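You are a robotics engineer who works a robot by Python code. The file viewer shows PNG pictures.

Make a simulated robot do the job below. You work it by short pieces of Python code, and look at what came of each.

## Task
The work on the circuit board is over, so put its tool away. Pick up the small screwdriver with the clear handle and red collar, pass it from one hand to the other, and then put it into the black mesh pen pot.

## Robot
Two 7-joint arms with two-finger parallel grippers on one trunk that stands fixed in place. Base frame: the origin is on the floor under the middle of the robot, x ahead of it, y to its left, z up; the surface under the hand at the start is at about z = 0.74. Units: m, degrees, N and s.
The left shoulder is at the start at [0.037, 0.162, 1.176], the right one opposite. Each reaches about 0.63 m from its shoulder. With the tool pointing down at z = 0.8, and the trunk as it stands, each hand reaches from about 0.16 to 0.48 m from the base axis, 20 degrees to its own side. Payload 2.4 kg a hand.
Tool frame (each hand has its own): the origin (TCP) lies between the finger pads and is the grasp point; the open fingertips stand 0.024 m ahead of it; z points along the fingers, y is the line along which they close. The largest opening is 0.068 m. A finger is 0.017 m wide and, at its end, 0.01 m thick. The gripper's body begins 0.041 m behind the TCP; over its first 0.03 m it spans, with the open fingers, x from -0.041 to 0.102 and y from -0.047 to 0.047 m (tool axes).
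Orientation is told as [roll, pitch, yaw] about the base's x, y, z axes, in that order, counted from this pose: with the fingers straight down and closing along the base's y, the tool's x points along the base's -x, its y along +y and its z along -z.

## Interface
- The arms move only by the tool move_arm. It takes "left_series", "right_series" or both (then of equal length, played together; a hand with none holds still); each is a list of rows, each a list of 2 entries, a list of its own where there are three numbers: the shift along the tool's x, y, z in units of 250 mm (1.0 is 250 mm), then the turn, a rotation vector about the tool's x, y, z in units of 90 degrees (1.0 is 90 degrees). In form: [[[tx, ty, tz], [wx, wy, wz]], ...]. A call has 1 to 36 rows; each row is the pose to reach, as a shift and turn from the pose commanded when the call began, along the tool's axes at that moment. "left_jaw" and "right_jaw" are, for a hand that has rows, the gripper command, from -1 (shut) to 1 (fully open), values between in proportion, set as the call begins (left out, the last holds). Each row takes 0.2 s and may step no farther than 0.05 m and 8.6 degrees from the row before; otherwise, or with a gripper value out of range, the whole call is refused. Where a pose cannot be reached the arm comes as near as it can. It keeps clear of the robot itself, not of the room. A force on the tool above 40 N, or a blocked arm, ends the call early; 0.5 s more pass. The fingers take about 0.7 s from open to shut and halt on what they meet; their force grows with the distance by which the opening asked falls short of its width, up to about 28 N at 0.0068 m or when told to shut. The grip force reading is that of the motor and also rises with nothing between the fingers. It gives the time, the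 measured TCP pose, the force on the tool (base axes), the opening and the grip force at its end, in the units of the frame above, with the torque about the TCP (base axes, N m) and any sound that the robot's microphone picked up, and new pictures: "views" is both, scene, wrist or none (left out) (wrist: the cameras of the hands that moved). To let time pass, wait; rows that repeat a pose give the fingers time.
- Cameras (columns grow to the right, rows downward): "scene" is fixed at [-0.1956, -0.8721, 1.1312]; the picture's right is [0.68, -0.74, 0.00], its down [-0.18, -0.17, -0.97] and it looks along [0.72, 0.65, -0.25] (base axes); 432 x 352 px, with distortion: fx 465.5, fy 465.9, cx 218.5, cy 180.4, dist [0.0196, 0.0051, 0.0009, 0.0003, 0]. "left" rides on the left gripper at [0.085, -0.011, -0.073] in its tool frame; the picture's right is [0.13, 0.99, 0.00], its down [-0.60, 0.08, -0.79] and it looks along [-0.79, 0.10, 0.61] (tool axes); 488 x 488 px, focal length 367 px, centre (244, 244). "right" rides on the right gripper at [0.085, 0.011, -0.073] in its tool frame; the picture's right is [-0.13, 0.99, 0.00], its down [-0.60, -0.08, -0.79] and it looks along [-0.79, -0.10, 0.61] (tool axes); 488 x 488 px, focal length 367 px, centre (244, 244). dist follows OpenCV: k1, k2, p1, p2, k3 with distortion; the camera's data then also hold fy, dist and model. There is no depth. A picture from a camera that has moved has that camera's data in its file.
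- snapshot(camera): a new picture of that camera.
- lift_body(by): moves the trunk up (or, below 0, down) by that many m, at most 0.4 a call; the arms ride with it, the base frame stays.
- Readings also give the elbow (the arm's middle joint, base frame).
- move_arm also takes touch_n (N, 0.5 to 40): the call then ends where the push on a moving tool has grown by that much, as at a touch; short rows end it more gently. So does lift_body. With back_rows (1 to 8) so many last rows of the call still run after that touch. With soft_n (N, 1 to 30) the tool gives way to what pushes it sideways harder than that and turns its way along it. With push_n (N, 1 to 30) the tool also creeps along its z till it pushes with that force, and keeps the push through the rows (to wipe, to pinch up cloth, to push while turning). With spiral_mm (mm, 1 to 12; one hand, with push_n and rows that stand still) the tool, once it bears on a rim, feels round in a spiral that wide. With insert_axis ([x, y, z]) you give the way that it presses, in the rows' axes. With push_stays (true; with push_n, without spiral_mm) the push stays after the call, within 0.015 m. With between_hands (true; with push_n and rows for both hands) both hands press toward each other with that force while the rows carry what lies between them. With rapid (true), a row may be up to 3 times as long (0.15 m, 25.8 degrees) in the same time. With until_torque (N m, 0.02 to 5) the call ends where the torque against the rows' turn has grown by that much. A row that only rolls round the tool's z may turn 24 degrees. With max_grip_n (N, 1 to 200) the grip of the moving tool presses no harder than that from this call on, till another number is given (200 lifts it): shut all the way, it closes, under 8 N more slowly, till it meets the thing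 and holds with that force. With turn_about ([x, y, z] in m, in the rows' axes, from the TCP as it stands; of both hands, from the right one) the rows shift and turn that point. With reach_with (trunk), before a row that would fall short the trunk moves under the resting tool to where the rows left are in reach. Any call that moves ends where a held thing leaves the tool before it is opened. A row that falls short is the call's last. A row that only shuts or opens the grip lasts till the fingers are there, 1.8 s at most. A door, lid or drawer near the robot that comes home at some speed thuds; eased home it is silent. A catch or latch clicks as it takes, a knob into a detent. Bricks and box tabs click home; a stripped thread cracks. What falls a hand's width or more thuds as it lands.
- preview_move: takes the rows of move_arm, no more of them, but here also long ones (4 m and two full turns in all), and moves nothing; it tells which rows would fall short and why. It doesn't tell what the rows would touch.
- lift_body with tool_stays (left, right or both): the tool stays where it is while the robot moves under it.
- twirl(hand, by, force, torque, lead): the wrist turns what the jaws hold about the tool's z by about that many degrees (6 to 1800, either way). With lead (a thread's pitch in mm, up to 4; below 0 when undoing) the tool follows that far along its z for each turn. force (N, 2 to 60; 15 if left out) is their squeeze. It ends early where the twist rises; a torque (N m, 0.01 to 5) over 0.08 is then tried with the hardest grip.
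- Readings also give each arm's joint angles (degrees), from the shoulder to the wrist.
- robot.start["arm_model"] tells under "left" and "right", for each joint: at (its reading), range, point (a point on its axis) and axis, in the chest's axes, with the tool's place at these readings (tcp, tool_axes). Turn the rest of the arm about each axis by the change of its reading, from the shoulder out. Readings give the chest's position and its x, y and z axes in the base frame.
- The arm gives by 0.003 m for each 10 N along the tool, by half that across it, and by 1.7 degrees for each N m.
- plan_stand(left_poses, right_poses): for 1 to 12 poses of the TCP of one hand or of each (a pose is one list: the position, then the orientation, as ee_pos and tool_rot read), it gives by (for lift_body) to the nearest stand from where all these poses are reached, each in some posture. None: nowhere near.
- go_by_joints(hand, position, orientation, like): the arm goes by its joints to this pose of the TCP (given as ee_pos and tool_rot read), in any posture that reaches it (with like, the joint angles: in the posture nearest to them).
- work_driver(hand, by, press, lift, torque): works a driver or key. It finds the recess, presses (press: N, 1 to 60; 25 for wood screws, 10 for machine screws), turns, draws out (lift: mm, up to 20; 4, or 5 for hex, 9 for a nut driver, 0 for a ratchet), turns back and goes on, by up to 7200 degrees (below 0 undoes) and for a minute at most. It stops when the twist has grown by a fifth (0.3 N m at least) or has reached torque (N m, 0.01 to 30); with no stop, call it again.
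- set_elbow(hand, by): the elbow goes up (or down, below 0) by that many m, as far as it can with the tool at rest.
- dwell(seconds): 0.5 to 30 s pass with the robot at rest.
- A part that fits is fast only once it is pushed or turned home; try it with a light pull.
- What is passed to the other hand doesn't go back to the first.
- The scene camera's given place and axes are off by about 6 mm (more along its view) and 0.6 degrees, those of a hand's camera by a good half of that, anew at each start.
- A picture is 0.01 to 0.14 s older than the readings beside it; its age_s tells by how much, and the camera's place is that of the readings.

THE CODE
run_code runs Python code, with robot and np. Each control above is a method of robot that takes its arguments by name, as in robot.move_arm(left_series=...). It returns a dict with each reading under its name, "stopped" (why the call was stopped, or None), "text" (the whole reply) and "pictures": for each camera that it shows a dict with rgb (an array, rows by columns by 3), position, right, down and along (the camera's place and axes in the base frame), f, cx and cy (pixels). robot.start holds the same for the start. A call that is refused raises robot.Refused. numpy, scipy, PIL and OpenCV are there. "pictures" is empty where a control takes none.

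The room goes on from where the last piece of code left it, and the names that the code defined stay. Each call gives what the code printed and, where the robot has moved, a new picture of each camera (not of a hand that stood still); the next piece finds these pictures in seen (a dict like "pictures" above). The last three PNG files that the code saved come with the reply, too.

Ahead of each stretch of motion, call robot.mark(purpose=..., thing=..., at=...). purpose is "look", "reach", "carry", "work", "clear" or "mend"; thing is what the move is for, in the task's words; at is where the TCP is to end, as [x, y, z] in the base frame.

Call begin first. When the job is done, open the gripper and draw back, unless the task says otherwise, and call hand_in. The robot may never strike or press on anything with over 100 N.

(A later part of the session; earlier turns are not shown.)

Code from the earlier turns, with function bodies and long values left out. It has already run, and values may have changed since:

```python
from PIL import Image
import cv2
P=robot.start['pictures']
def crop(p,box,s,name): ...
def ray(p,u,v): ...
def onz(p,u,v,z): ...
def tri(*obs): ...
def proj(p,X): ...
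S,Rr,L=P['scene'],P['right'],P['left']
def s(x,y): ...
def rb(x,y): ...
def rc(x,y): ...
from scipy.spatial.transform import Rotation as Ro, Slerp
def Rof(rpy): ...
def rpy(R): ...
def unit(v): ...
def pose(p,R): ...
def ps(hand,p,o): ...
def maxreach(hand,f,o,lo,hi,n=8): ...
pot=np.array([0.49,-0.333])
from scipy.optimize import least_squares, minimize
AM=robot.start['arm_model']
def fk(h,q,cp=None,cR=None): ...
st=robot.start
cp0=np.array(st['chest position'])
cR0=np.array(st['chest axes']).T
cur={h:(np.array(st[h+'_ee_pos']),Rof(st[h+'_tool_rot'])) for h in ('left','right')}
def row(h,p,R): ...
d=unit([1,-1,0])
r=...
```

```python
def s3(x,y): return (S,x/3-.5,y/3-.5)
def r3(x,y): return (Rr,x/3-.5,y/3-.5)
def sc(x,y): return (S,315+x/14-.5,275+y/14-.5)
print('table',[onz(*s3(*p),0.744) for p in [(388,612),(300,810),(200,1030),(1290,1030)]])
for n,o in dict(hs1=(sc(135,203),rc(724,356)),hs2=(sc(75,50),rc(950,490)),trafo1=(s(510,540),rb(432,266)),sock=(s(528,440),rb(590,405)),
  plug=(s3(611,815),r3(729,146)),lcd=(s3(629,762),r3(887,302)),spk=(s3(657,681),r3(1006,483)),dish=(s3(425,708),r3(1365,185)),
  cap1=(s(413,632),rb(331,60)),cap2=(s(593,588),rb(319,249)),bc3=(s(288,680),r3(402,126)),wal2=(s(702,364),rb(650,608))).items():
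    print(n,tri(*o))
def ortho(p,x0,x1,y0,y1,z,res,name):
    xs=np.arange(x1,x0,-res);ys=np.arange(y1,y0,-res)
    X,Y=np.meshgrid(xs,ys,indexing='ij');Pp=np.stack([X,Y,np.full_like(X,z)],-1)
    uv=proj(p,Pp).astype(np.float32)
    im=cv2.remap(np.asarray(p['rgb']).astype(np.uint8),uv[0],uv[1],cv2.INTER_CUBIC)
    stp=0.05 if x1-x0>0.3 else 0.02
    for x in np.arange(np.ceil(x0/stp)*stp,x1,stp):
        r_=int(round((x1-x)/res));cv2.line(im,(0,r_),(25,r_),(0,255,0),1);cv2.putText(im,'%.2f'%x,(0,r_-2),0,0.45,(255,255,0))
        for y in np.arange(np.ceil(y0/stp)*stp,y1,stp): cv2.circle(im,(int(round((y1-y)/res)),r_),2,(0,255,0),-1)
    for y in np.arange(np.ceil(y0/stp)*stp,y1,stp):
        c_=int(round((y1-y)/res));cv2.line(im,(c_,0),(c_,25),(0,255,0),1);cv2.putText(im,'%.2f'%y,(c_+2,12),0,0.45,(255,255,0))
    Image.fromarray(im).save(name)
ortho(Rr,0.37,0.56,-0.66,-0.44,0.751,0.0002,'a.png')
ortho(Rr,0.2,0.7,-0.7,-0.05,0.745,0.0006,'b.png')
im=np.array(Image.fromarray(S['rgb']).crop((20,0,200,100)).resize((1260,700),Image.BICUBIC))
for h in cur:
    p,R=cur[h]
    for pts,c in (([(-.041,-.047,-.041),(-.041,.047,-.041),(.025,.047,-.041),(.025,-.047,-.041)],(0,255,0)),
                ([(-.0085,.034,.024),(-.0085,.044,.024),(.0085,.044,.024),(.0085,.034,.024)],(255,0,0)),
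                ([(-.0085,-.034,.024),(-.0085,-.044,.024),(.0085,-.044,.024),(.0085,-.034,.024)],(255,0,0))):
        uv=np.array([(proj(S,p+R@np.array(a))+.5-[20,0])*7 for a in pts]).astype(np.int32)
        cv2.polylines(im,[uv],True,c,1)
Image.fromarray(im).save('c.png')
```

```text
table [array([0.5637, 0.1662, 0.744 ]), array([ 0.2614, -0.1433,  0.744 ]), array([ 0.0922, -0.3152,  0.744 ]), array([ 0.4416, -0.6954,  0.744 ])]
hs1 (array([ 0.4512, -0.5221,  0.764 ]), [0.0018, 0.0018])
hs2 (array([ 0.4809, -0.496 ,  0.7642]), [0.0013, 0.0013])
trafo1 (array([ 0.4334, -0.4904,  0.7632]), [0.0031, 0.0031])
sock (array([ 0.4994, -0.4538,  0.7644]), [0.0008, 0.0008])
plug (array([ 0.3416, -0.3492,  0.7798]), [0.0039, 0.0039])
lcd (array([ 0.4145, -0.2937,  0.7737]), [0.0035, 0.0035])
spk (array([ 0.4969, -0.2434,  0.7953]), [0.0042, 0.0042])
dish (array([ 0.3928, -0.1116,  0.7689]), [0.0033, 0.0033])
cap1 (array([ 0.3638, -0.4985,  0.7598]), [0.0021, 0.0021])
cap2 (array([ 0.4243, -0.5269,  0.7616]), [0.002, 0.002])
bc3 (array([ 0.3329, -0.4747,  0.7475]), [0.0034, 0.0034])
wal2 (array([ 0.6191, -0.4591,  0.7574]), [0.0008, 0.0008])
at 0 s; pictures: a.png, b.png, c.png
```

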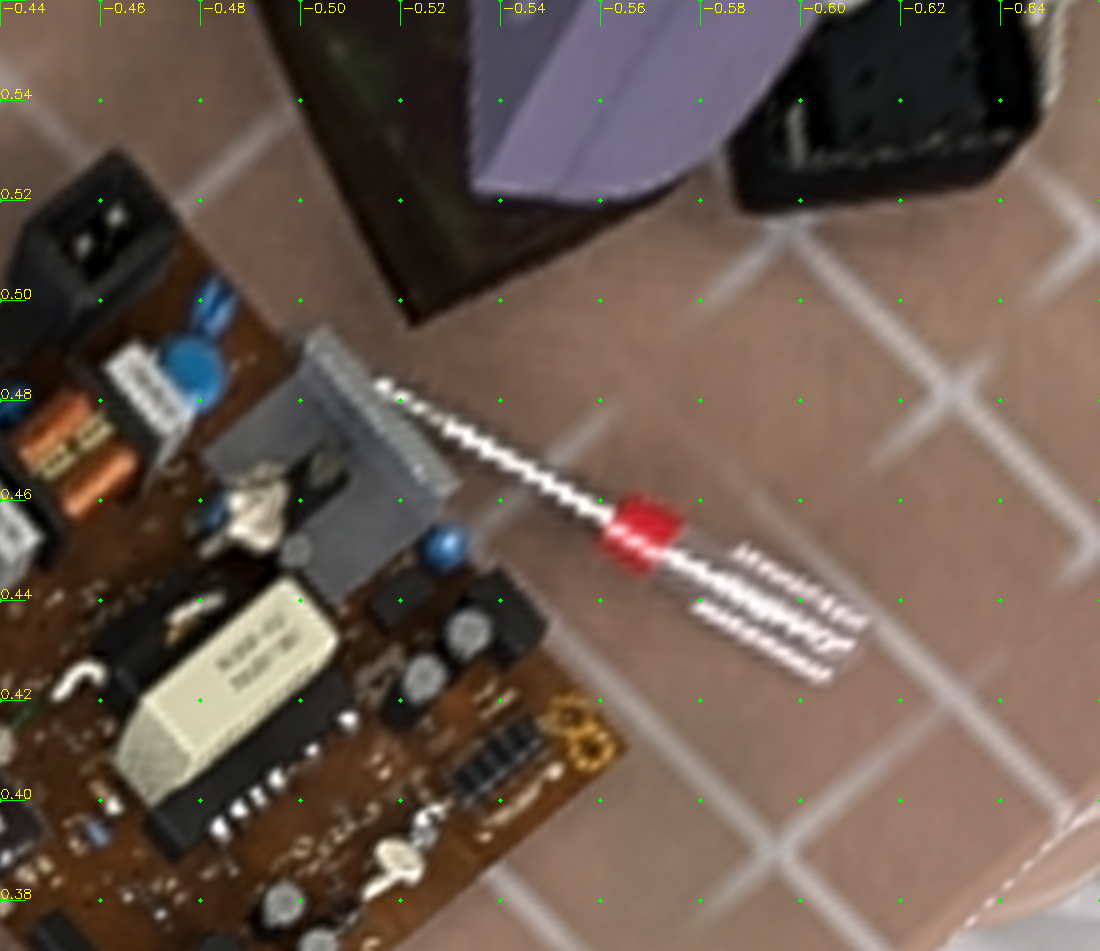

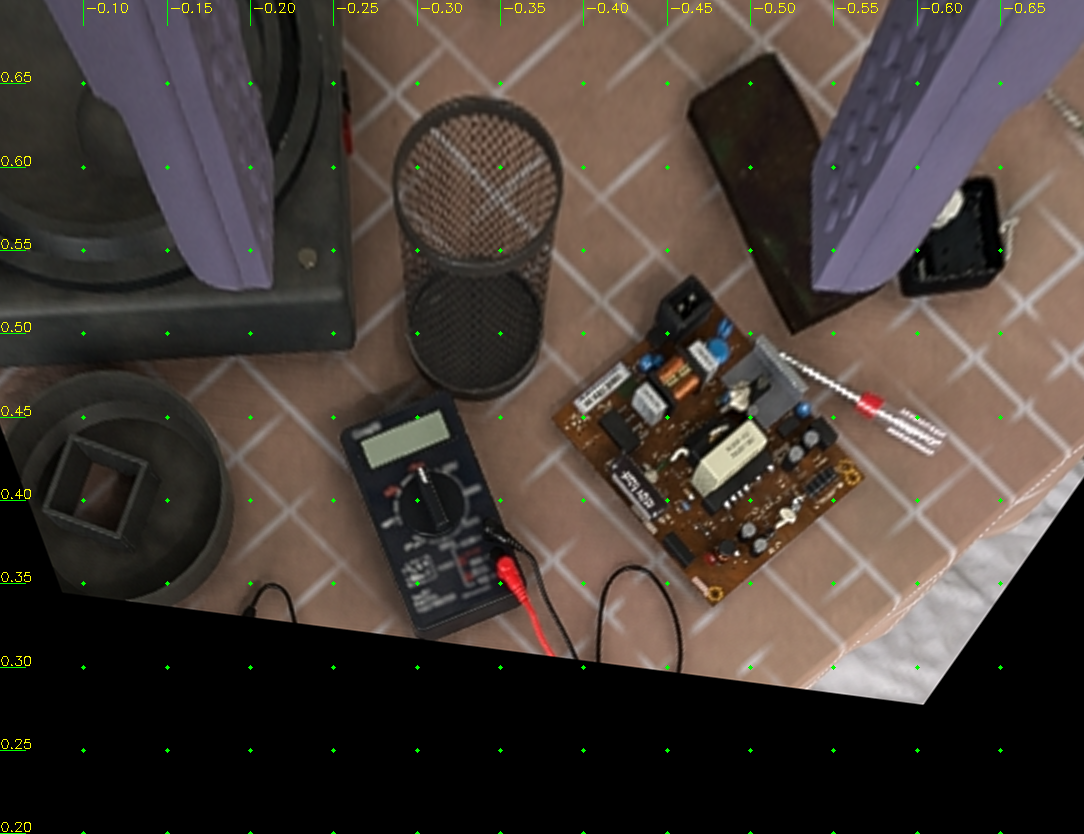

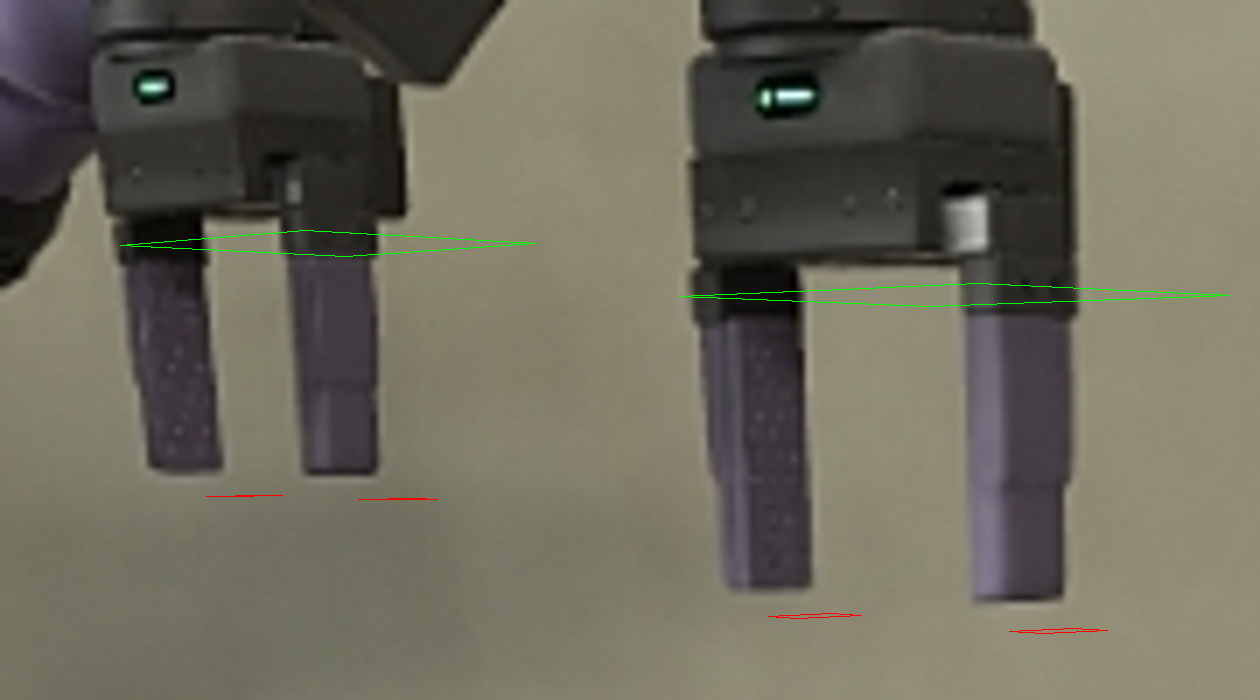

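```python
for h,pic in (('right',Rr),('left',L)):
    p,R=cur[h]
    print(h,R.T@(pic['position']-p),R.T@pic['right'],R.T@pic['down'],R.T@pic['along'])
    for a in [(.0085,-.034,.024),(-.0085,-.034,.024),(.0085,.034,.024),(-.0085,.034,.024)]:
        print(a,(proj(pic,p+R@np.array(a))+.5)*3)
crop(L,(0,0,360,280),4,'a.png')
crop(Rr,(220,0,488,310),4,'b.png')
crop(S,(100,170,390,300),5,'c.png')
```

```text
right [ 0.0849  0.0117 -0.0727] [-0.1285  0.9917 -0.0006] [-0.6054 -0.0789 -0.7919] [-0.7855 -0.1015  0.6105]
(0.0085, -0.034, 0.024) [416.9731 495.9773]
(-0.0085, -0.034, 0.024) [465.3558 601.7476]
(0.0085, 0.034, 0.024) [1033.5489  431.3893]
(-0.0085, 0.034, 0.024) [1021.2264  549.3953]
left [ 0.0869 -0.0114 -0.0728] [ 0.1271  0.9919 -0.0028] [-0.604   0.0751 -0.7935] [-0.7868  0.1026  0.6085]
(0.0085, -0.034, 0.024) [429.6581 443.879 ]
(-0.0085, -0.034, 0.024) [442.4733 559.0522]
(0.0085, 0.034, 0.024) [1038.7453  504.813 ]
(-0.0085, 0.034, 0.024) [992.1674 608.3153]
at 0 s; pictures: a.png, b.png, c.png
```

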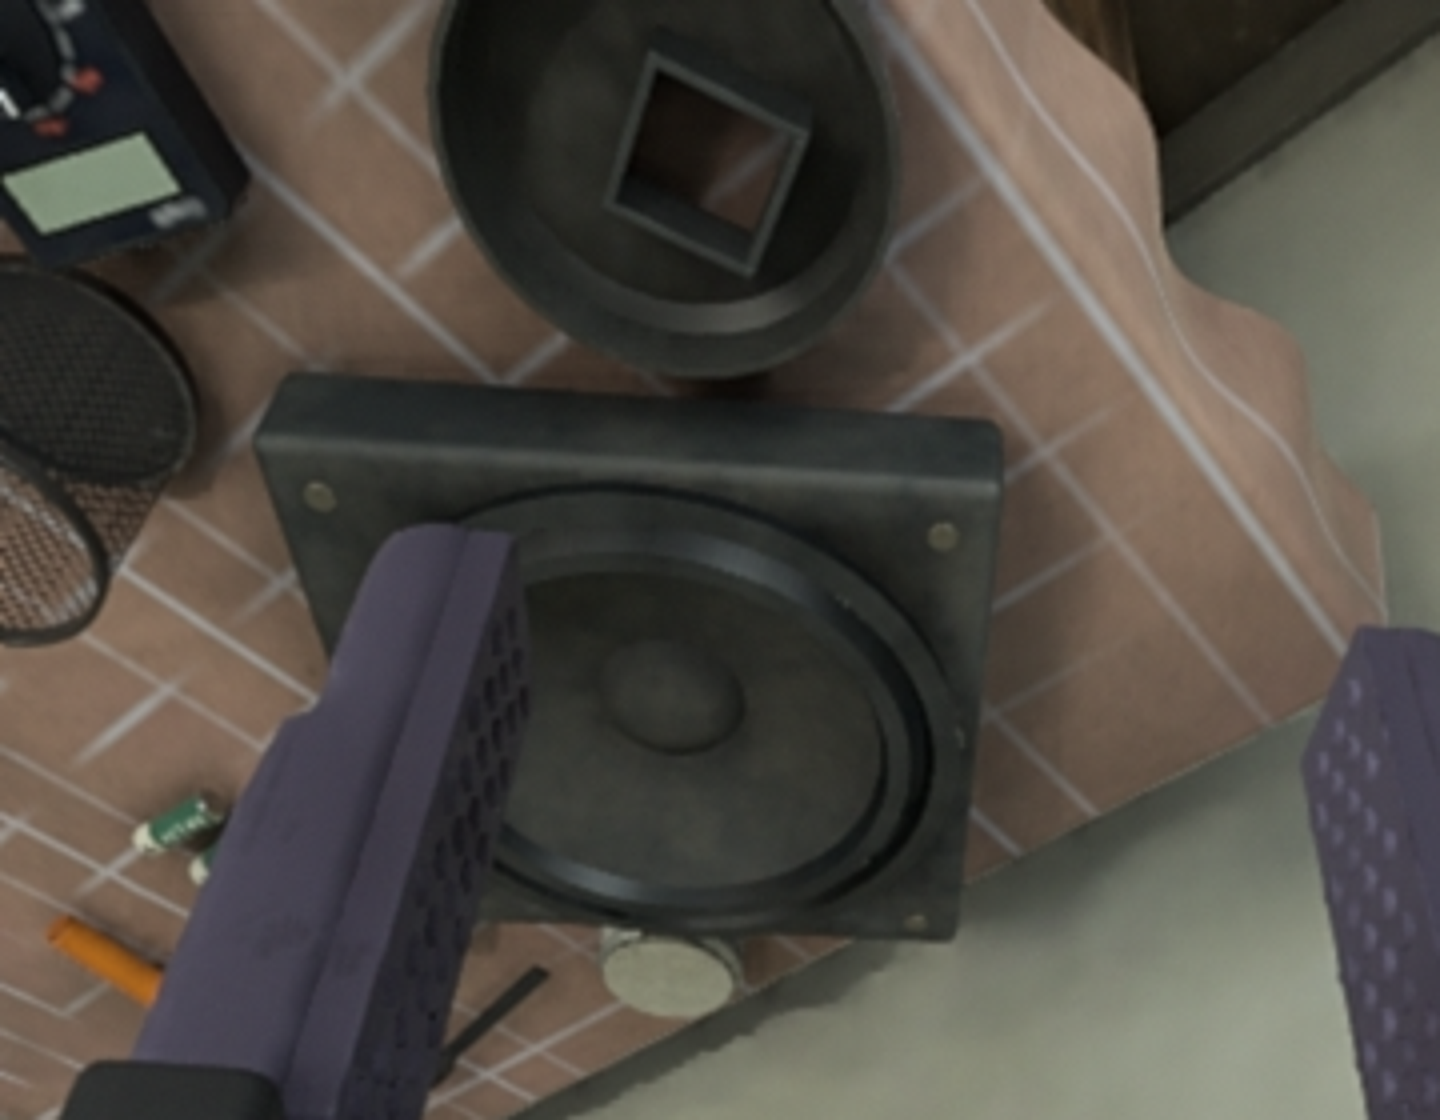

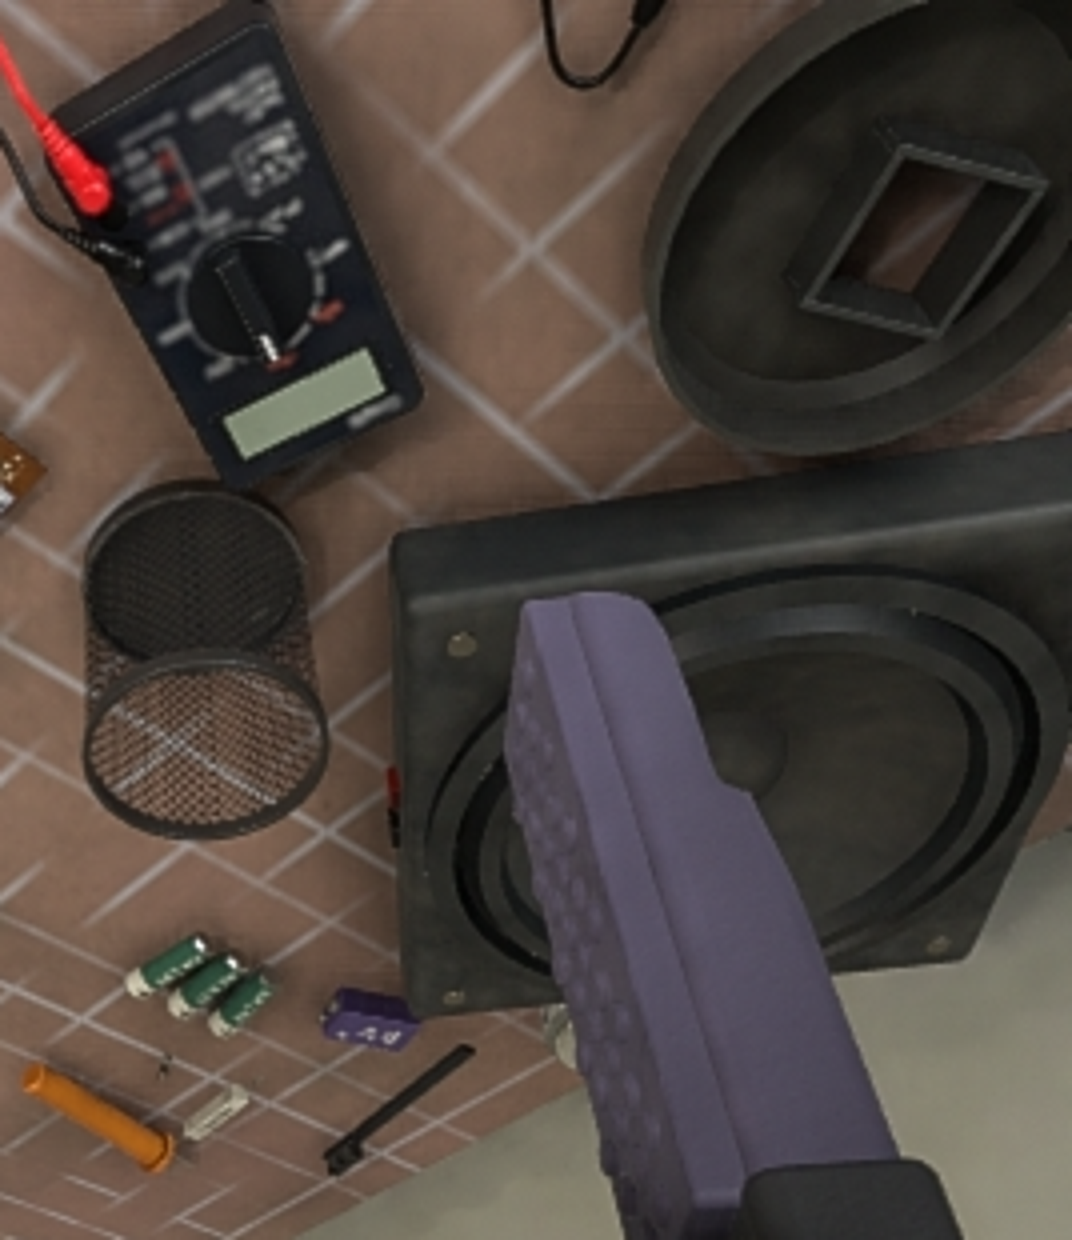

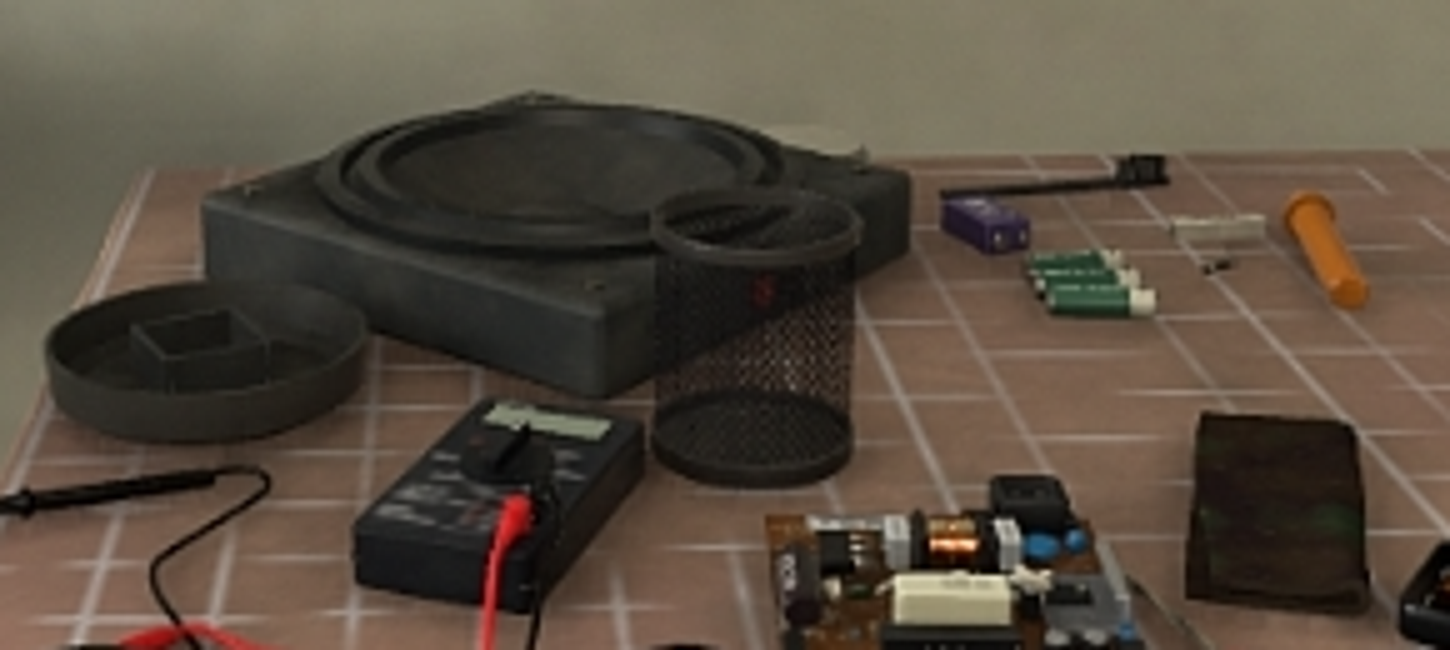

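```python
def mk(pic,name,x0,y0,k): return lambda x,y:(name,pic,x0+x/k-.5,y0+y/k-.5)
la=mk(L,'left',0,0,4);r4=mk(Rr,'right',220,0,4);s5=mk(S,'scene',100,170,5)
sA=mk(S,'scene',200,180,5);rB=mk(Rr,'right',40,60,4);rC=mk(Rr,'right',50,100,9);sC=mk(S,'scene',315,275,14)
S3=mk(S,'scene',0,0,3);R3=mk(Rr,'right',0,0,3);L3=mk(L,'left',0,100,3);S7=mk(S,'scene',20,0,7)
tracks=dict(A=[la(655,52),r4(904,146),s5(167,358)],B=[la(808,134),r4(1046,184),s5(132,326)],C=[la(749,274),r4(935,335),s5(231,308)],D=[la(608,205),r4(804,303),s5(268,341)],
 l1=[la(145,133),r4(367,348),s5(485,420)],l2=[la(179,190),r4(385,390),s5(497,404)],l3=[la(42,234),r4(243,459),s5(610,422)],l4=[la(4,179),r4(224,419),s5(600,440)],
 k1=[la(318,495),r4(461,643),s5(596,286)],k2=[la(942,536),s5(251,189)],k3=[la(917,920),r4(938,943),s5(535,96)],k4=[r4(454,997),s5(858,168)],
 org=[la(58,930),r4(33,1078),s5(1351,291)],
 collar=[sC(455,410),rC(468,336)],butt=[sC(737,652),rC(142,238)],bc1=[sA(675,686),rB(203,200)],bc2=[sA(266,467),rB(768,230)],bc3=[sA(288,680),R3(402,126)],
 ring1=[sC(218,548),rC(398,85)],ring2=[sA(303,668),R3(405,145)],blue=[sC(146,295),rC(700,294)],hs1=[sC(135,203),rC(724,356)],hs2=[sC(75,50),rC(950,490)],plug=[S3(611,815),R3(729,146)],wal=[sA(686,547),rB(412,391)])
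# fingertip control points: (obs, pose, sx, y)
ctrl=[(R3(425,516),cur['right'],1,-.0342),(R3(468,612),cur['right'],-1,-.0342),(R3(1053,452),cur['right'],1,.0342),(R3(1038,552),cur['right'],-1,.0342),
 (L3(386,100),cur['left'],1,-.034),(L3(399,205),cur['left'],-1,-.034),(L3(1019,171),cur['left'],1,.034),(L3(977,272),cur['left'],-1,.034),
 (S7(770,590),cur['right'],0,.0388),(S7(1019,602),cur['right'],0,-.0388),(S7(186,472),cur['left'],0,.0386),(S7(341,475),cur['left'],0,-.0386)]
CN=['scene','left','right']
def corr(pic,d):
    A=np.array([pic['right'],pic['down'],pic['along']]).T
    q=dict(pic);q['position']=pic['position']+A@d[:3];B=A@Ro.from_rotvec(d[3:]).as_matrix()
    q['right'],q['down'],q['along']=B.T;return q
def BA(tracks,ctrl,zs={},show=True):
    names=list(tracks);X0=np.array([tri(*[o[1:] for o in tracks[n]])[0] for n in names])
    def res(v):
        D={c:v[6*i:6*i+6] for i,c in enumerate(CN)};w,tz=v[18:20];X=v[20:].reshape(-1,3);r=[];cache={}
        def C(o):
            if id(o[1]) not in cache: cache[id(o[1])]=corr(o[1],D[o[0]])
            return cache[id(o[1])]
        for n,x in zip(names,X):
            for o in tracks[n]: r+=list((proj(C(o),x)-o[2:])/0.5)
        for o,(p,R),sx,y in ctrl: r+=list((proj(C(o),p+R@np.array([sx*w,y,tz]))-o[2:])/(0.7 if o[0]=='scene' else 2))
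        for n,(z,sg) in zs.items(): r.append((X[names.index(n)][2]-z)/sg)
        r+=list(D['scene']/[.005,.005,.009,.008,.008,.008])
        for c in CN[1:]: r+=list(D[c]/[.003,.003,.004,.005,.005,.005])
        r+=[(w-.008)/.001,(tz-.024)/.0007]
        return np.array(r)
    sol=least_squares(res,np.r_[np.zeros(18),.008,.024,X0.ravel()],x_scale=1e-3,loss='soft_l1',f_scale=2)
    v=sol.x;sd=np.sqrt(np.diag(np.linalg.inv(sol.jac.T@sol.jac)))
    D={c:v[6*i:6*i+6] for i,c in enumerate(CN)};X=dict(zip(names,v[20:].reshape(-1,3)))
    if show:
        print('rms',np.sqrt(np.mean(sol.fun**2)),'max',np.abs(sol.fun).max(),np.abs(sol.fun).argmax(),D,v[18:20])
        for i,n in enumerate(names): print(n,X[n],sd[20+3*i:23+3*i])
    return D,X
D,X=BA(tracks,ctrl)
```

```text
rms 0.49511567823068553 max 1.5893163912977077 150 {'scene': array([-0.0012,  0.0011,  0.0083, -0.0045,  0.0127,  0.0048]), 'left': array([ 0.0036,  0.0038,  0.0044, -0.0004, -0.0025, -0.0007]), 'right': array([-0.0019, -0.0015,  0.0005, -0.0003,  0.0048,  0.0024])} [0.0075 0.024 ]
A [ 0.368  -0.1279  0.7625] [0.0017 0.0012 0.0026]
B [ 0.3839 -0.0849  0.762 ] [0.0018 0.0014 0.0027]
C [ 0.4266 -0.1016  0.7623] [0.002  0.0014 0.0028]
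D [ 0.4113 -0.1436  0.7619] [0.0019 0.0012 0.0027]
l1 [ 0.4074 -0.2741  0.7636] [0.0019 0.0012 0.0028]
l2 [ 0.4217 -0.2683  0.7648] [0.0019 0.0012 0.0028]
l3 [ 0.4401 -0.3132  0.7646] [0.0021 0.0013 0.0029]
l4 [ 0.4257 -0.319   0.7634] [0.002  0.0013 0.0028]
k1 [ 0.5093 -0.2425  0.7843] [0.0024 0.0013 0.0028]
k2 [ 0.4968 -0.0332  0.7865] [0.0027 0.0017 0.0031]
k3 [ 0.705  -0.0226  0.7858] [0.0047 0.0023 0.0037]
k4 [ 0.7167 -0.2315  0.786 ] [0.0049 0.0021 0.0038]
org [ 0.8136 -0.4445  0.7469] [0.0054 0.0025 0.0042]
collar [ 0.4546 -0.5682  0.7467] [0.0023 0.0025 0.0031]
butt [ 0.4329 -0.6123  0.7434] [0.0023 0.0027 0.0031]
bc1 [ 0.4148 -0.5676  0.7408] [0.0021 0.0024 0.0031]
bc2 [ 0.4506 -0.3798  0.7416] [0.0023 0.0016 0.0031]
bc3 [ 0.337 -0.477  0.742] [0.0017 0.0018 0.0029]
ring1 [ 0.4127 -0.5608  0.7443] [0.0021 0.0024 0.003 ]
ring2 [ 0.3434 -0.4779  0.7437] [0.0017 0.0018 0.0029]
blue [ 0.4521 -0.529   0.7474] [0.0023 0.0023 0.0031]
hs1 [ 0.4569 -0.525   0.7567] [0.0023 0.0022 0.003 ]
hs2 [ 0.4876 -0.4988  0.7561] [0.0025 0.0022 0.0031]
plug [ 0.3471 -0.351   0.7732] [0.0016 0.0012 0.0027]
wal [ 0.5024 -0.5256  0.7398] [0.0027 0.0024 0.0033]
at 0 s; pictures: none, as the robot has not moved
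```

```python
UP=np.array([0,0,1.])
def hd(a,e=0): a,e=np.radians([a,e]); return np.array([np.cos(a)*np.cos(e),np.sin(a)*np.cos(e),np.sin(e)])
def Rzx(z,x): z=unit(z);x=unit(x-z*(x@z));return np.array([x,np.cross(z,x),z]).T
def graspR(head,b,s_):
    a=hd(head);n=hd(head+90);b,s_=np.radians([b,s_])
    u=np.cos(b)*(np.sin(s_)*n+np.cos(s_)*UP)+np.sin(b)*a
    return Rzx(-u,-a)
def shx(by): return np.polyval(np.polyfit([.1,0,-.1,-.2,-.3],[.028,.036,.050,.068,.090],2),by)
C0=np.array([0.4546,-0.5682,0.746])
for by in (-0.3,-0.33,-0.35,-0.37,-0.39):
    Sh=np.array([shx(by),-0.162,1.176+by]);out=[]
    for head,b in ((62,15),(62,25),(62,35),(62,45),(70,25),(70,35),(70,45)):
        for s_ in np.arange(0,50,.5):
            R=graspR(head,b,s_);W=C0-R@np.array([-0.005,0,0.021+0.166])
            if np.linalg.norm(W-Sh)<0.461: break
        out.append((head,b,float(s_)))
    print(by,Sh,out)
for h in ('left','right'):
    print(h,np.array(st[h+'_elbow'])-fk(h,st[h+'_joint angles'],cp0,cR0)[2][3])
print(robot.start['text'])
```

```text
-0.3 [ 0.0902 -0.162   0.876 ] [(62, 15, 25.0), (62, 25, 23.0), (62, 35, 22.5), (62, 45, 24.5), (70, 25, 20.5), (70, 35, 18.0), (70, 45, 17.0)]
-0.33 [ 0.0978 -0.162   0.846 ] [(62, 15, 24.5), (62, 25, 22.0), (62, 35, 21.0), (62, 45, 21.5), (70, 25, 19.5), (70, 35, 16.5), (70, 45, 14.5)]
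-0.35 [ 0.1031 -0.162   0.826 ] [(62, 15, 24.0), (62, 25, 21.5), (62, 35, 20.5), (62, 45, 20.5), (70, 25, 19.5), (70, 35, 16.0), (70, 45, 13.5)]
-0.37 [ 0.1086 -0.162   0.806 ] [(62, 15, 24.5), (62, 25, 21.5), (62, 35, 20.0), (62, 45, 19.5), (70, 25, 19.5), (70, 35, 15.5), (70, 45, 12.5)]
-0.39 [ 0.1143 -0.162   0.786 ] [(62, 15, 25.0), (62, 25, 22.0), (62, 35, 20.0), (62, 45, 19.5), (70, 25, 19.5), (70, 35, 15.5), (70, 45, 12.5)]
left [ 0.0025  0.0009 -0.0003]
right [ 0.0019  0.0002 -0.0008]
clock: 0.0
left_ee_pos: [0.2737, -0.0527, 1.1395]
left_tool_rot: [-0.1, 0.1, 0.1]
left_force: [0.0, 0.1, 0.3]
left_moment: [0.01, -0.02, 0.01]
left_finger_gap: 0.068
left_finger_force: 0.0
left_joint angles: [99.1, 1.2, -63.8, 98.8, 99.6, -115.2, 100.9]
left_elbow: [0.2759, 0.1448, 1.2098]
right_ee_pos: [0.2465, -0.3385, 1.1182]
right_tool_rot: [0.1, 0.0, 0.0]
right_force: [-0.6, 0.4, 0.6]
right_moment: [-0.02, -0.03, -0.01]
right_finger_gap: 0.0684
right_finger_force: 0.0
right_joint angles: [29.5, 115.6, -16.4, 115.9, 115.7, -89.4, 16.5]
right_elbow: [0.0188, -0.3809, 1.2741]
trunk travel left (down, up): [-0.39, 0.46]
chest position: [0.0263, 0.0032, 1.1782]
chest axes: [[0.9971, 0.0002, -0.0764], [-0.0004, 1.0, -0.0026], [0.0764, 0.0027, 0.9971]]
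at 0 s; pictures: none, as the robot has not moved
```

```python
def rot(a,t):
    K=np.array([[0,-a[2],a[1]],[a[2],0,-a[0]],[-a[1],a[0],0]]);return np.eye(3)+np.sin(t)*K+(1-np.cos(t))*K@K
MM={h:(np.array(AM[h]['point']),np.array([unit(a) for a in AM[h]['axis']]),np.array(AM[h]['at']),np.array(AM[h]['range'])) for h in AM}
def fkJ(h,q,cp,cR):
    Pn,Ax,at,_=MM[h];R=cR.copy();t=cp.copy();pts=[];ax=[]
    for i in range(7):
        pts.append(R@Pn[i]+t);ax.append(R@Ax[i]);Ri=rot(Ax[i],np.radians(q[i]-at[i]));t=t+R@(Pn[i]-Ri@Pn[i]);R=R@Ri
    tcp=R@np.array(AM[h]['tcp'])+t;pts=np.array(pts);ax=np.array(ax)
    return tcp,R@np.array(AM[h]['tool_axes']).T,pts,np.vstack([np.cross(ax,tcp-pts).T,ax.T*0.2])
def sim(h,q,p1,R1,cp,cR,n=10):
    q=np.array(q,float);p0,Ra,_,_=fkJ(h,q,cp,cR);rv=Ro.from_matrix(R1@Ra.T).as_rotvec();rg=MM[h][3];trav=0;ez=9
    for k in range(1,n+1):
        p=p0+(p1-p0)*k/n;R=Ro.from_rotvec(rv*k/n).as_matrix()@Ra;qo=q.copy()
        for it in range(3 if k<n else 15):
            t,T,pts,J=fkJ(h,q,cp,cR);e=np.r_[p-t,0.2*Ro.from_matrix(R@T.T).as_rotvec()]
            dq=J.T@np.linalg.solve(J@J.T+1e-4*np.eye(6),e)
            bl=((q<=rg[:,0])&(dq<0))|((q>=rg[:,1])&(dq>0))
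            if bl.any(): J[:,bl]=0;dq=J.T@np.linalg.solve(J@J.T+1e-4*np.eye(6),e)
            q=np.clip(q+np.degrees(dq),rg[:,0],rg[:,1])
        trav+=np.linalg.norm(q-qo);ez=min(ez,pts[3][2])
    return q,dict(err=round(float(np.linalg.norm(e)),4),trav=round(float(trav)),elbow=pts[3],minz=round(float(ez),3))
cp1=cp0+[0.067,0,-0.35]
Rg=graspR(63,35,21);G=np.array([-0.005,0,0.021])
np.set_printoptions(precision=3,suppress=True,linewidth=200)
q,i=sim('right',st['right_joint angles'],np.array([0.375,-0.52,1.21]),Rg,cp0,cR0);print(q,i)
q,i=sim('right',q,np.array([0.375,-0.52,0.86]),Rg,cp1,cR0);print(q,i)
qg,i=sim('right',q,C0-Rg@G,Rg,cp1,cR0);print(qg,i)
qlift=q
def hand_poses(Pc,B,aR,aL,b=35,c=30,d=0.036,gl=0.011):
    side=unit(np.cross(B,UP));dn=np.cross(B,side)
    eR=np.cos(np.radians(aR))*dn+np.sin(np.radians(aR))*side;eL=np.cos(np.radians(aL))*dn-np.sin(np.radians(aL))*side
    b,c=np.radians([b,c]);RR=Rzx(np.sin(b)*B+np.cos(b)*eR,B);RL=Rzx(-np.sin(c)*B+np.cos(c)*eL,B)
    return (Pc-RR@G,RR),(Pc+d*B-RL[:,2]*gl,RL)
Rp=Rzx(hd(-60,-20),UP);potc=np.array([0.499,-0.335]);pp=np.r_[potc,0.86]-hd(-60)*0.03
for Pc in ([0.40,-0.2,0.9],):
 for Bh,Be in ((120,0),(150,0),(180,0),(150,-20),(150,20),(180,-20)):
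  for aR,aL in ((20,70),(45,45),(70,20)):
    (pR,RR),(pL,RL)=hand_poses(np.array(Pc),hd(Bh,Be),aR,aL)
    q,i=sim('right',qlift,pR,RR,cp1,cR0)
    pre=pL-RL[:,2]*0.08
    q1,i1=sim('left',st['left_joint angles'],pre+[0,0,.35],RL,cp0,cR0)
    q2,i2=sim('left',q1,pL,RL,cp1,cR0);q3,i3=sim('left',q2,pp,Rp,cp1,cR0)
    print(Bh,Be,aR,aL,'R',q.round(),i,'\n    L',q1.round(),i1['err'],i1['trav'],q2.round(),i2['err'],i2['elbow'],q3.round(),i3)
```

```text
[-39.449 137.554  20.224  39.184  98.06  -81.662 -77.111] {'err': 0.0, 'trav': 154, 'elbow': array([ 0.179, -0.317,  1.293]), 'minz': 1.275}
[ -9.816 126.058   7.582  71.985  86.34  -85.727 -65.998] {'err': 0.0, 'trav': 51, 'elbow': array([ 0.162, -0.353,  0.96 ]), 'minz': 0.948}
[-57.845 133.34   23.689  31.082 100.644 -68.823 -76.655] {'err': 0.0, 'trav': 71, 'elbow': array([ 0.266, -0.329,  0.887]), 'minz': 0.887}
120 0 20 70 R [-22. 132.  39.  71. 164. -99.  72.] {'err': 0.0, 'trav': 214, 'elbow': array([ 0.196, -0.33 ,  0.972]), 'minz': 0.97} 
    L [ 102.   -9.  -29.   22.  112. -104.   14.] 0.0843 163 [ 86. -11. -33.  61. 108. -87.  36.] 0.0 [0.335 0.102 0.817] [ 121.  -23. -113.   47.  139.  -13.  172.] {'err': 0.0306, 'trav': 268, 'elbow': array([0.296, 0.047, 0.913]), 'minz': 0.778}
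120 0 45 45 R [ -8. 115.  33.  90. 162. -78.  62.] {'err': 0.0, 'trav': 246, 'elbow': array([ 0.149, -0.373,  0.934]), 'minz': 0.934} 
    L [ 124.  -18.  -36.    2.   99. -107.   -7.] 0.0622 157 [ 122.  -23.  -90.    2.  158. -104.   -2.] 0.0425 [0.289 0.045 0.924] [ 106.  -23. -147.    2.  164.  -56.  128.] {'err': 0.1696, 'trav': 228, 'elbow': array([0.316, 0.074, 0.893]), 'minz': 0.867}
120 0 70 20 R [  0.  94.  30. 104. 156. -63.  51.] {'err': 0.0, 'trav': 271, 'elbow': array([ 0.128, -0.4  ,  0.857]), 'minz': 0.857} 
    L [ 129.  -18.  -45.   11.   93. -104.   -6.] 0.0328 148 [ 129.  -23.  -89.    2.  144. -105.  -12.] 0.0695 [0.275 0.045 0.946] [ 127.  -23. -121.   53.  164.   -5.  158.] {'err': 0.034, 'trav': 233, 'elbow': array([0.291, 0.048, 0.925]), 'minz': 0.904}
150 0 20 70 R [ -34.  140.   46.   58.  164. -115.   47.] {'err': 0.016, 'trav': 187, 'elbow': array([ 0.238, -0.302,  0.969]), 'minz': 0.969} 
    L [ 84.   7. -33.  86.  93. -74.  64.] 0.0 70 [ 81.  -1. -43.  99.  78. -65.  81.] 0.0 [0.34  0.139 0.792] [ 126.  -23. -121.   52.  164.   -7.  157.] {'err': 0.041, 'trav': 264, 'elbow': array([0.28 , 0.048, 0.943]), 'minz': 0.774}
150 0 45 45 R [ -45.  126.   67.   62.  164. -109.   43.] {'err': 0.0, 'trav': 225, 'elbow': array([ 0.229, -0.342,  0.924]), 'minz': 0.924} 
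    L [104.   0. -40.  71.  90. -88.  58.] 0.0 64 [ 98.  -5. -48.  88.  81. -81.  75.] 0.0 [0.338 0.122 0.86 ] [ 127.  -23. -122.   54.  164.   -5.  159.] {'err': 0.0341, 'trav': 250, 'elbow': array([0.291, 0.048, 0.924]), 'minz': 0.816}
150 0 70 20 R [-66. 113.  95.  73. 164. -97.  35.] {'err': 0.0074, 'trav': 279, 'elbow': array([ 0.211, -0.373,  0.869]), 'minz': 0.869} 
    L [124. -12. -49.  50.  86. -99.  46.] 0.0 84 [113. -13. -54.  74.  82. -94.  65.] 0.0 [0.314 0.089 0.916] [ 121.  -23. -113.   47.  139.  -13.  172.] {'err': 0.0306, 'trav': 207, 'elbow': array([0.295, 0.047, 0.913]), 'minz': 0.853}
180 0 20 70 R [ -30.  147.   34.   65.  164. -115.   16.] {'err': 0.0533, 'trav': 143, 'elbow': array([ 0.238, -0.28 ,  0.988]), 'minz': 0.971} 
    L [ 92.   8. -49. 115.  55. -75. 121.] 0.0 71 [ 92.  -5. -57. 111.  43. -75. 129.] 0.0 [0.34  0.121 0.834] [ 121.  -23. -113.   47.  139.  -13.  172.] {'err': 0.0306, 'trav': 225, 'elbow': array([0.295, 0.047, 0.913]), 'minz': 0.799}
180 0 45 45 R [ -42.  147.   47.   54.  164. -115.    9.] {'err': 0.077, 'trav': 178, 'elbow': array([ 0.266, -0.276,  0.962]), 'minz': 0.962} 
    L [113.  -3. -51.  88.  72. -89. 104.] 0.0 45 [109. -10. -59.  92.  65. -86. 115.] 0.0 [0.322 0.098 0.902] [ 121.  -23. -113.   47.  139.  -13.  172.] {'err': 0.0306, 'trav': 191, 'elbow': array([0.295, 0.047, 0.913]), 'minz': 0.844}
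180 0 70 20 R [ -66.  127.   92.   61.  164. -115.   22.] {'err': 0.0497, 'trav': 293, 'elbow': array([ 0.256, -0.339,  0.884]), 'minz': 0.884} 
    L [136. -23. -60.  41.  84. -99.  76.] 0.0 82 [126. -21. -65.  65.  81. -96.  95.] 0.0 [0.278 0.054 0.951] [ 121.  -23. -113.   47.  139.  -13.  172.] {'err': 0.0306, 'trav': 157, 'elbow': array([0.296, 0.047, 0.913]), 'minz': 0.904}
150 -20 20 70 R [ -18.  146.   27.   68.  164. -103.   34.] {'err': 0.0, 'trav': 148, 'elbow': array([ 0.201, -0.284,  1.009]), 'minz': 0.97} 
    L [ 70.  10. -33. 100.  88. -61.  47.] 0.0 95 [ 70.  -0. -44. 107.  68. -55.  66.] 0.0 [0.329 0.144 0.746] [ 121.  -23. -113.   47.  139.  -12.  172.] {'err': 0.0306, 'trav': 263, 'elbow': array([0.296, 0.047, 0.913]), 'minz': 0.731}
150 -20 45 45 R [-20. 128.  38.  75. 164. -95.  26.] {'err': 0.0, 'trav': 177, 'elbow': array([ 0.187, -0.34 ,  0.966]), 'minz': 0.966} 
    L [ 89.  10. -41. 101.  77. -74.  60.] 0.0 70 [ 88.  -0. -51. 106.  63. -70.  74.] 0.0 [0.342 0.141 0.818] [ 121.  -23. -113.   47.  140.  -12.  172.] {'err': 0.0306, 'trav': 242, 'elbow': array([0.296, 0.047, 0.912]), 'minz': 0.782}
150 -20 70 20 R [-40. 112.  65.  78. 164. -92.  17.] {'err': 0.0, 'trav': 228, 'elbow': array([ 0.189, -0.374,  0.901]), 'minz': 0.901} 
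    L [108.   2. -51.  95.  72. -88.  64.] 0.0 57 [105.  -5. -59.  99.  63. -85.  75.] 0.0 [0.331 0.118 0.887] [ 121.  -23. -113.   47.  139.  -13.  172.] {'err': 0.0306, 'trav': 222, 'elbow': array([0.295, 0.047, 0.913]), 'minz': 0.829}
150 20 20 70 R [ -54.  130.   76.   62.  164. -115.   69.] {'err': 0.0454, 'trav': 242, 'elbow': array([ 0.253, -0.33 ,  0.913]), 'minz': 0.913} 
    L [ 99.  -0. -35.  59. 101. -87.  69.] 0.0 67 [ 91.  -5. -43.  84.  91. -74.  89.] 0.0 [0.34  0.125 0.835] [ 124.  -23. -119.   50.  164.   -9.  155.] {'err': 0.0343, 'trav': 240, 'elbow': array([0.287, 0.049, 0.932]), 'minz': 0.811}
150 20 45 45 R [ -66.  126.   95.   56.  164. -115.   61.] {'err': 0.0072, 'trav': 284, 'elbow': array([ 0.253, -0.341,  0.884]), 'minz': 0.884} 
    L [ 130.  -20.  -42.    4.   98. -103.   36.] 0.0298 125 [ 129.  -23.  -89.    2.  150. -104.   35.] 0.07 [0.275 0.045 0.946] [ 110.  -23. -116.    2.  164.  -63.  124.] {'err': 0.1713, 'trav': 172, 'elbow': array([0.302, 0.045, 0.892]), 'minz': 0.866}
150 20 70 20 R [-66. 113.  95.  71. 164. -97.  51.] {'err': 0.0513, 'trav': 355, 'elbow': array([ 0.213, -0.372,  0.87 ]), 'minz': 0.87} 
    L [ 146.  -23.  -62.    2.   98. -114.    6.] 0.1148 206 [ 135.  -23. -147.    2.  164. -109.   24.] 0.098 [0.255 0.05  0.975] [ 125.  -23. -120.   51.  164.   -8.  156.] {'err': 0.0341, 'trav': 327, 'elbow': array([0.288, 0.048, 0.93 ]), 'minz': 0.91}
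180 -20 20 70 R [ -28.  147.   40.   60.  155. -115.   10.] {'err': 0.0078, 'trav': 128, 'elbow': array([ 0.232, -0.278,  0.994]), 'minz': 0.97} 
    L [ 82.  11. -56. 126.  33. -69. 114.] 0.0 94 [ 84.  -4. -63. 118.  22. -72. 119.] 0.0 [0.338 0.123 0.797] [ 121.  -23. -113.   47.  139.  -13.  172.] {'err': 0.0306, 'trav': 227, 'elbow': array([0.296, 0.047, 0.913]), 'minz': 0.769}
180 -20 45 45 R [ -36.  137.   49.   58.  164. -115.    2.] {'err': 0.013, 'trav': 168, 'elbow': array([ 0.238, -0.31 ,  0.961]), 'minz': 0.961} 
    L [108.   1. -60. 110.  53. -87. 111.] 0.0 59 [107.  -9. -67. 106.  45. -86. 116.] 0.0 [0.328 0.103 0.888] [ 121.  -23. -113.   47.  139.  -13.  172.] {'err': 0.0306, 'trav': 226, 'elbow': array([0.295, 0.047, 0.913]), 'minz': 0.832}
180 -20 70 20 R [ -60.  127.   85.   60.  164. -115.    3.] {'err': 0.0234, 'trav': 238, 'elbow': array([ 0.251, -0.339,  0.896]), 'minz': 0.896} 
    L [126. -15. -64.  82.  66. -99.  97.] 0.0 53 [122. -19. -70.  85.  62. -97. 104.] 0.0 [0.291 0.06  0.937] [ 121.  -23. -113.   47.  139.  -13.  172.] {'err': 0.0306, 'trav': 172, 'elbow': array([0.296, 0.047, 0.913]), 'minz': 0.905}
at 0 s; pictures: none, as the robot has not moved
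```

```python
Sc,Rc_,Lc=corr(S,D['scene']),corr(Rr,D['right']),corr(L,D['left'])
# pot rim fit
rimobs=[(Rc_,)+rB(*p)[2:] for p in [(805,500),(1049,505),(926,408),(926,601)]]
for z in (0.83,0.835,0.84):
    pts=np.array([onz(*o,z) for o in rimobs]);print(z,pts[:,:2].ravel(),pts.mean(0))
    print('   ',np.array([onz(Sc,*sA(*p)[2:],z)[:2] for p in [(150,175),(363,175),(256,138),(256,208)]]).ravel())
potc=np.array([0.499,-0.335])
for z in (0.85,0.87):
  for yaw in (-55,-60,-65):
    print(z,yaw,[(e,maxreach('left',lambda k:list(potc+hd(-58)[:2]*k)+[z],rpy(Rzx(hd(yaw,e),UP)),-0.1,0.0,7)) for e in (-10,-5,0,5)])
```

```text
0.83 [ 0.495 -0.373  0.508 -0.293  0.462 -0.331  0.549 -0.337] [ 0.503 -0.333  0.83 ]
    [ 0.482 -0.296  0.538 -0.359  0.548 -0.298  0.479 -0.352]
0.835 [ 0.49  -0.372  0.503 -0.293  0.457 -0.33   0.544 -0.336] [ 0.499 -0.333  0.835]
    [ 0.471 -0.305  0.526 -0.368  0.536 -0.307  0.468 -0.36 ]
0.84 [ 0.486 -0.372  0.498 -0.294  0.453 -0.33   0.538 -0.336] [ 0.494 -0.333  0.84 ]
    [ 0.459 -0.315  0.514 -0.376  0.523 -0.317  0.457 -0.369]
solution.py:74: UserWarning: Gimbal lock detected. Setting third angle to zero since it is not possible to uniquely determine all angles.
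0.85 -55 [(-10, (-0.0438, -0.3)), (-5, (-0.0414, -0.3)), (0, (-0.0414, -0.3)), (5, (-0.043, -0.3))]
0.85 -60 [(-10, (-0.0453, -0.3)), (-5, (-0.043, -0.3)), (0, (-0.043, -0.3)), (5, (-0.0445, -0.3))]
0.85 -65 [(-10, (-0.0492, -0.3)), (-5, (-0.0477, -0.3)), (0, (-0.0477, -0.3)), (5, (-0.0492, -0.3))]
0.87 -55 [(-10, (-0.0445, -0.3)), (-5, (-0.0422, -0.3)), (0, (-0.0406, -0.3)), (5, (-0.0422, -0.3))]
0.87 -60 [(-10, (-0.0461, -0.3)), (-5, (-0.043, -0.3)), (0, (-0.0422, -0.3)), (5, (-0.043, -0.3))]
0.87 -65 [(-10, (-0.05, -0.3)), (-5, (-0.0477, -0.3)), (0, (-0.0469, -0.3)), (5, (-0.0477, -0.3))]
at 0 s; pictures: scene
```

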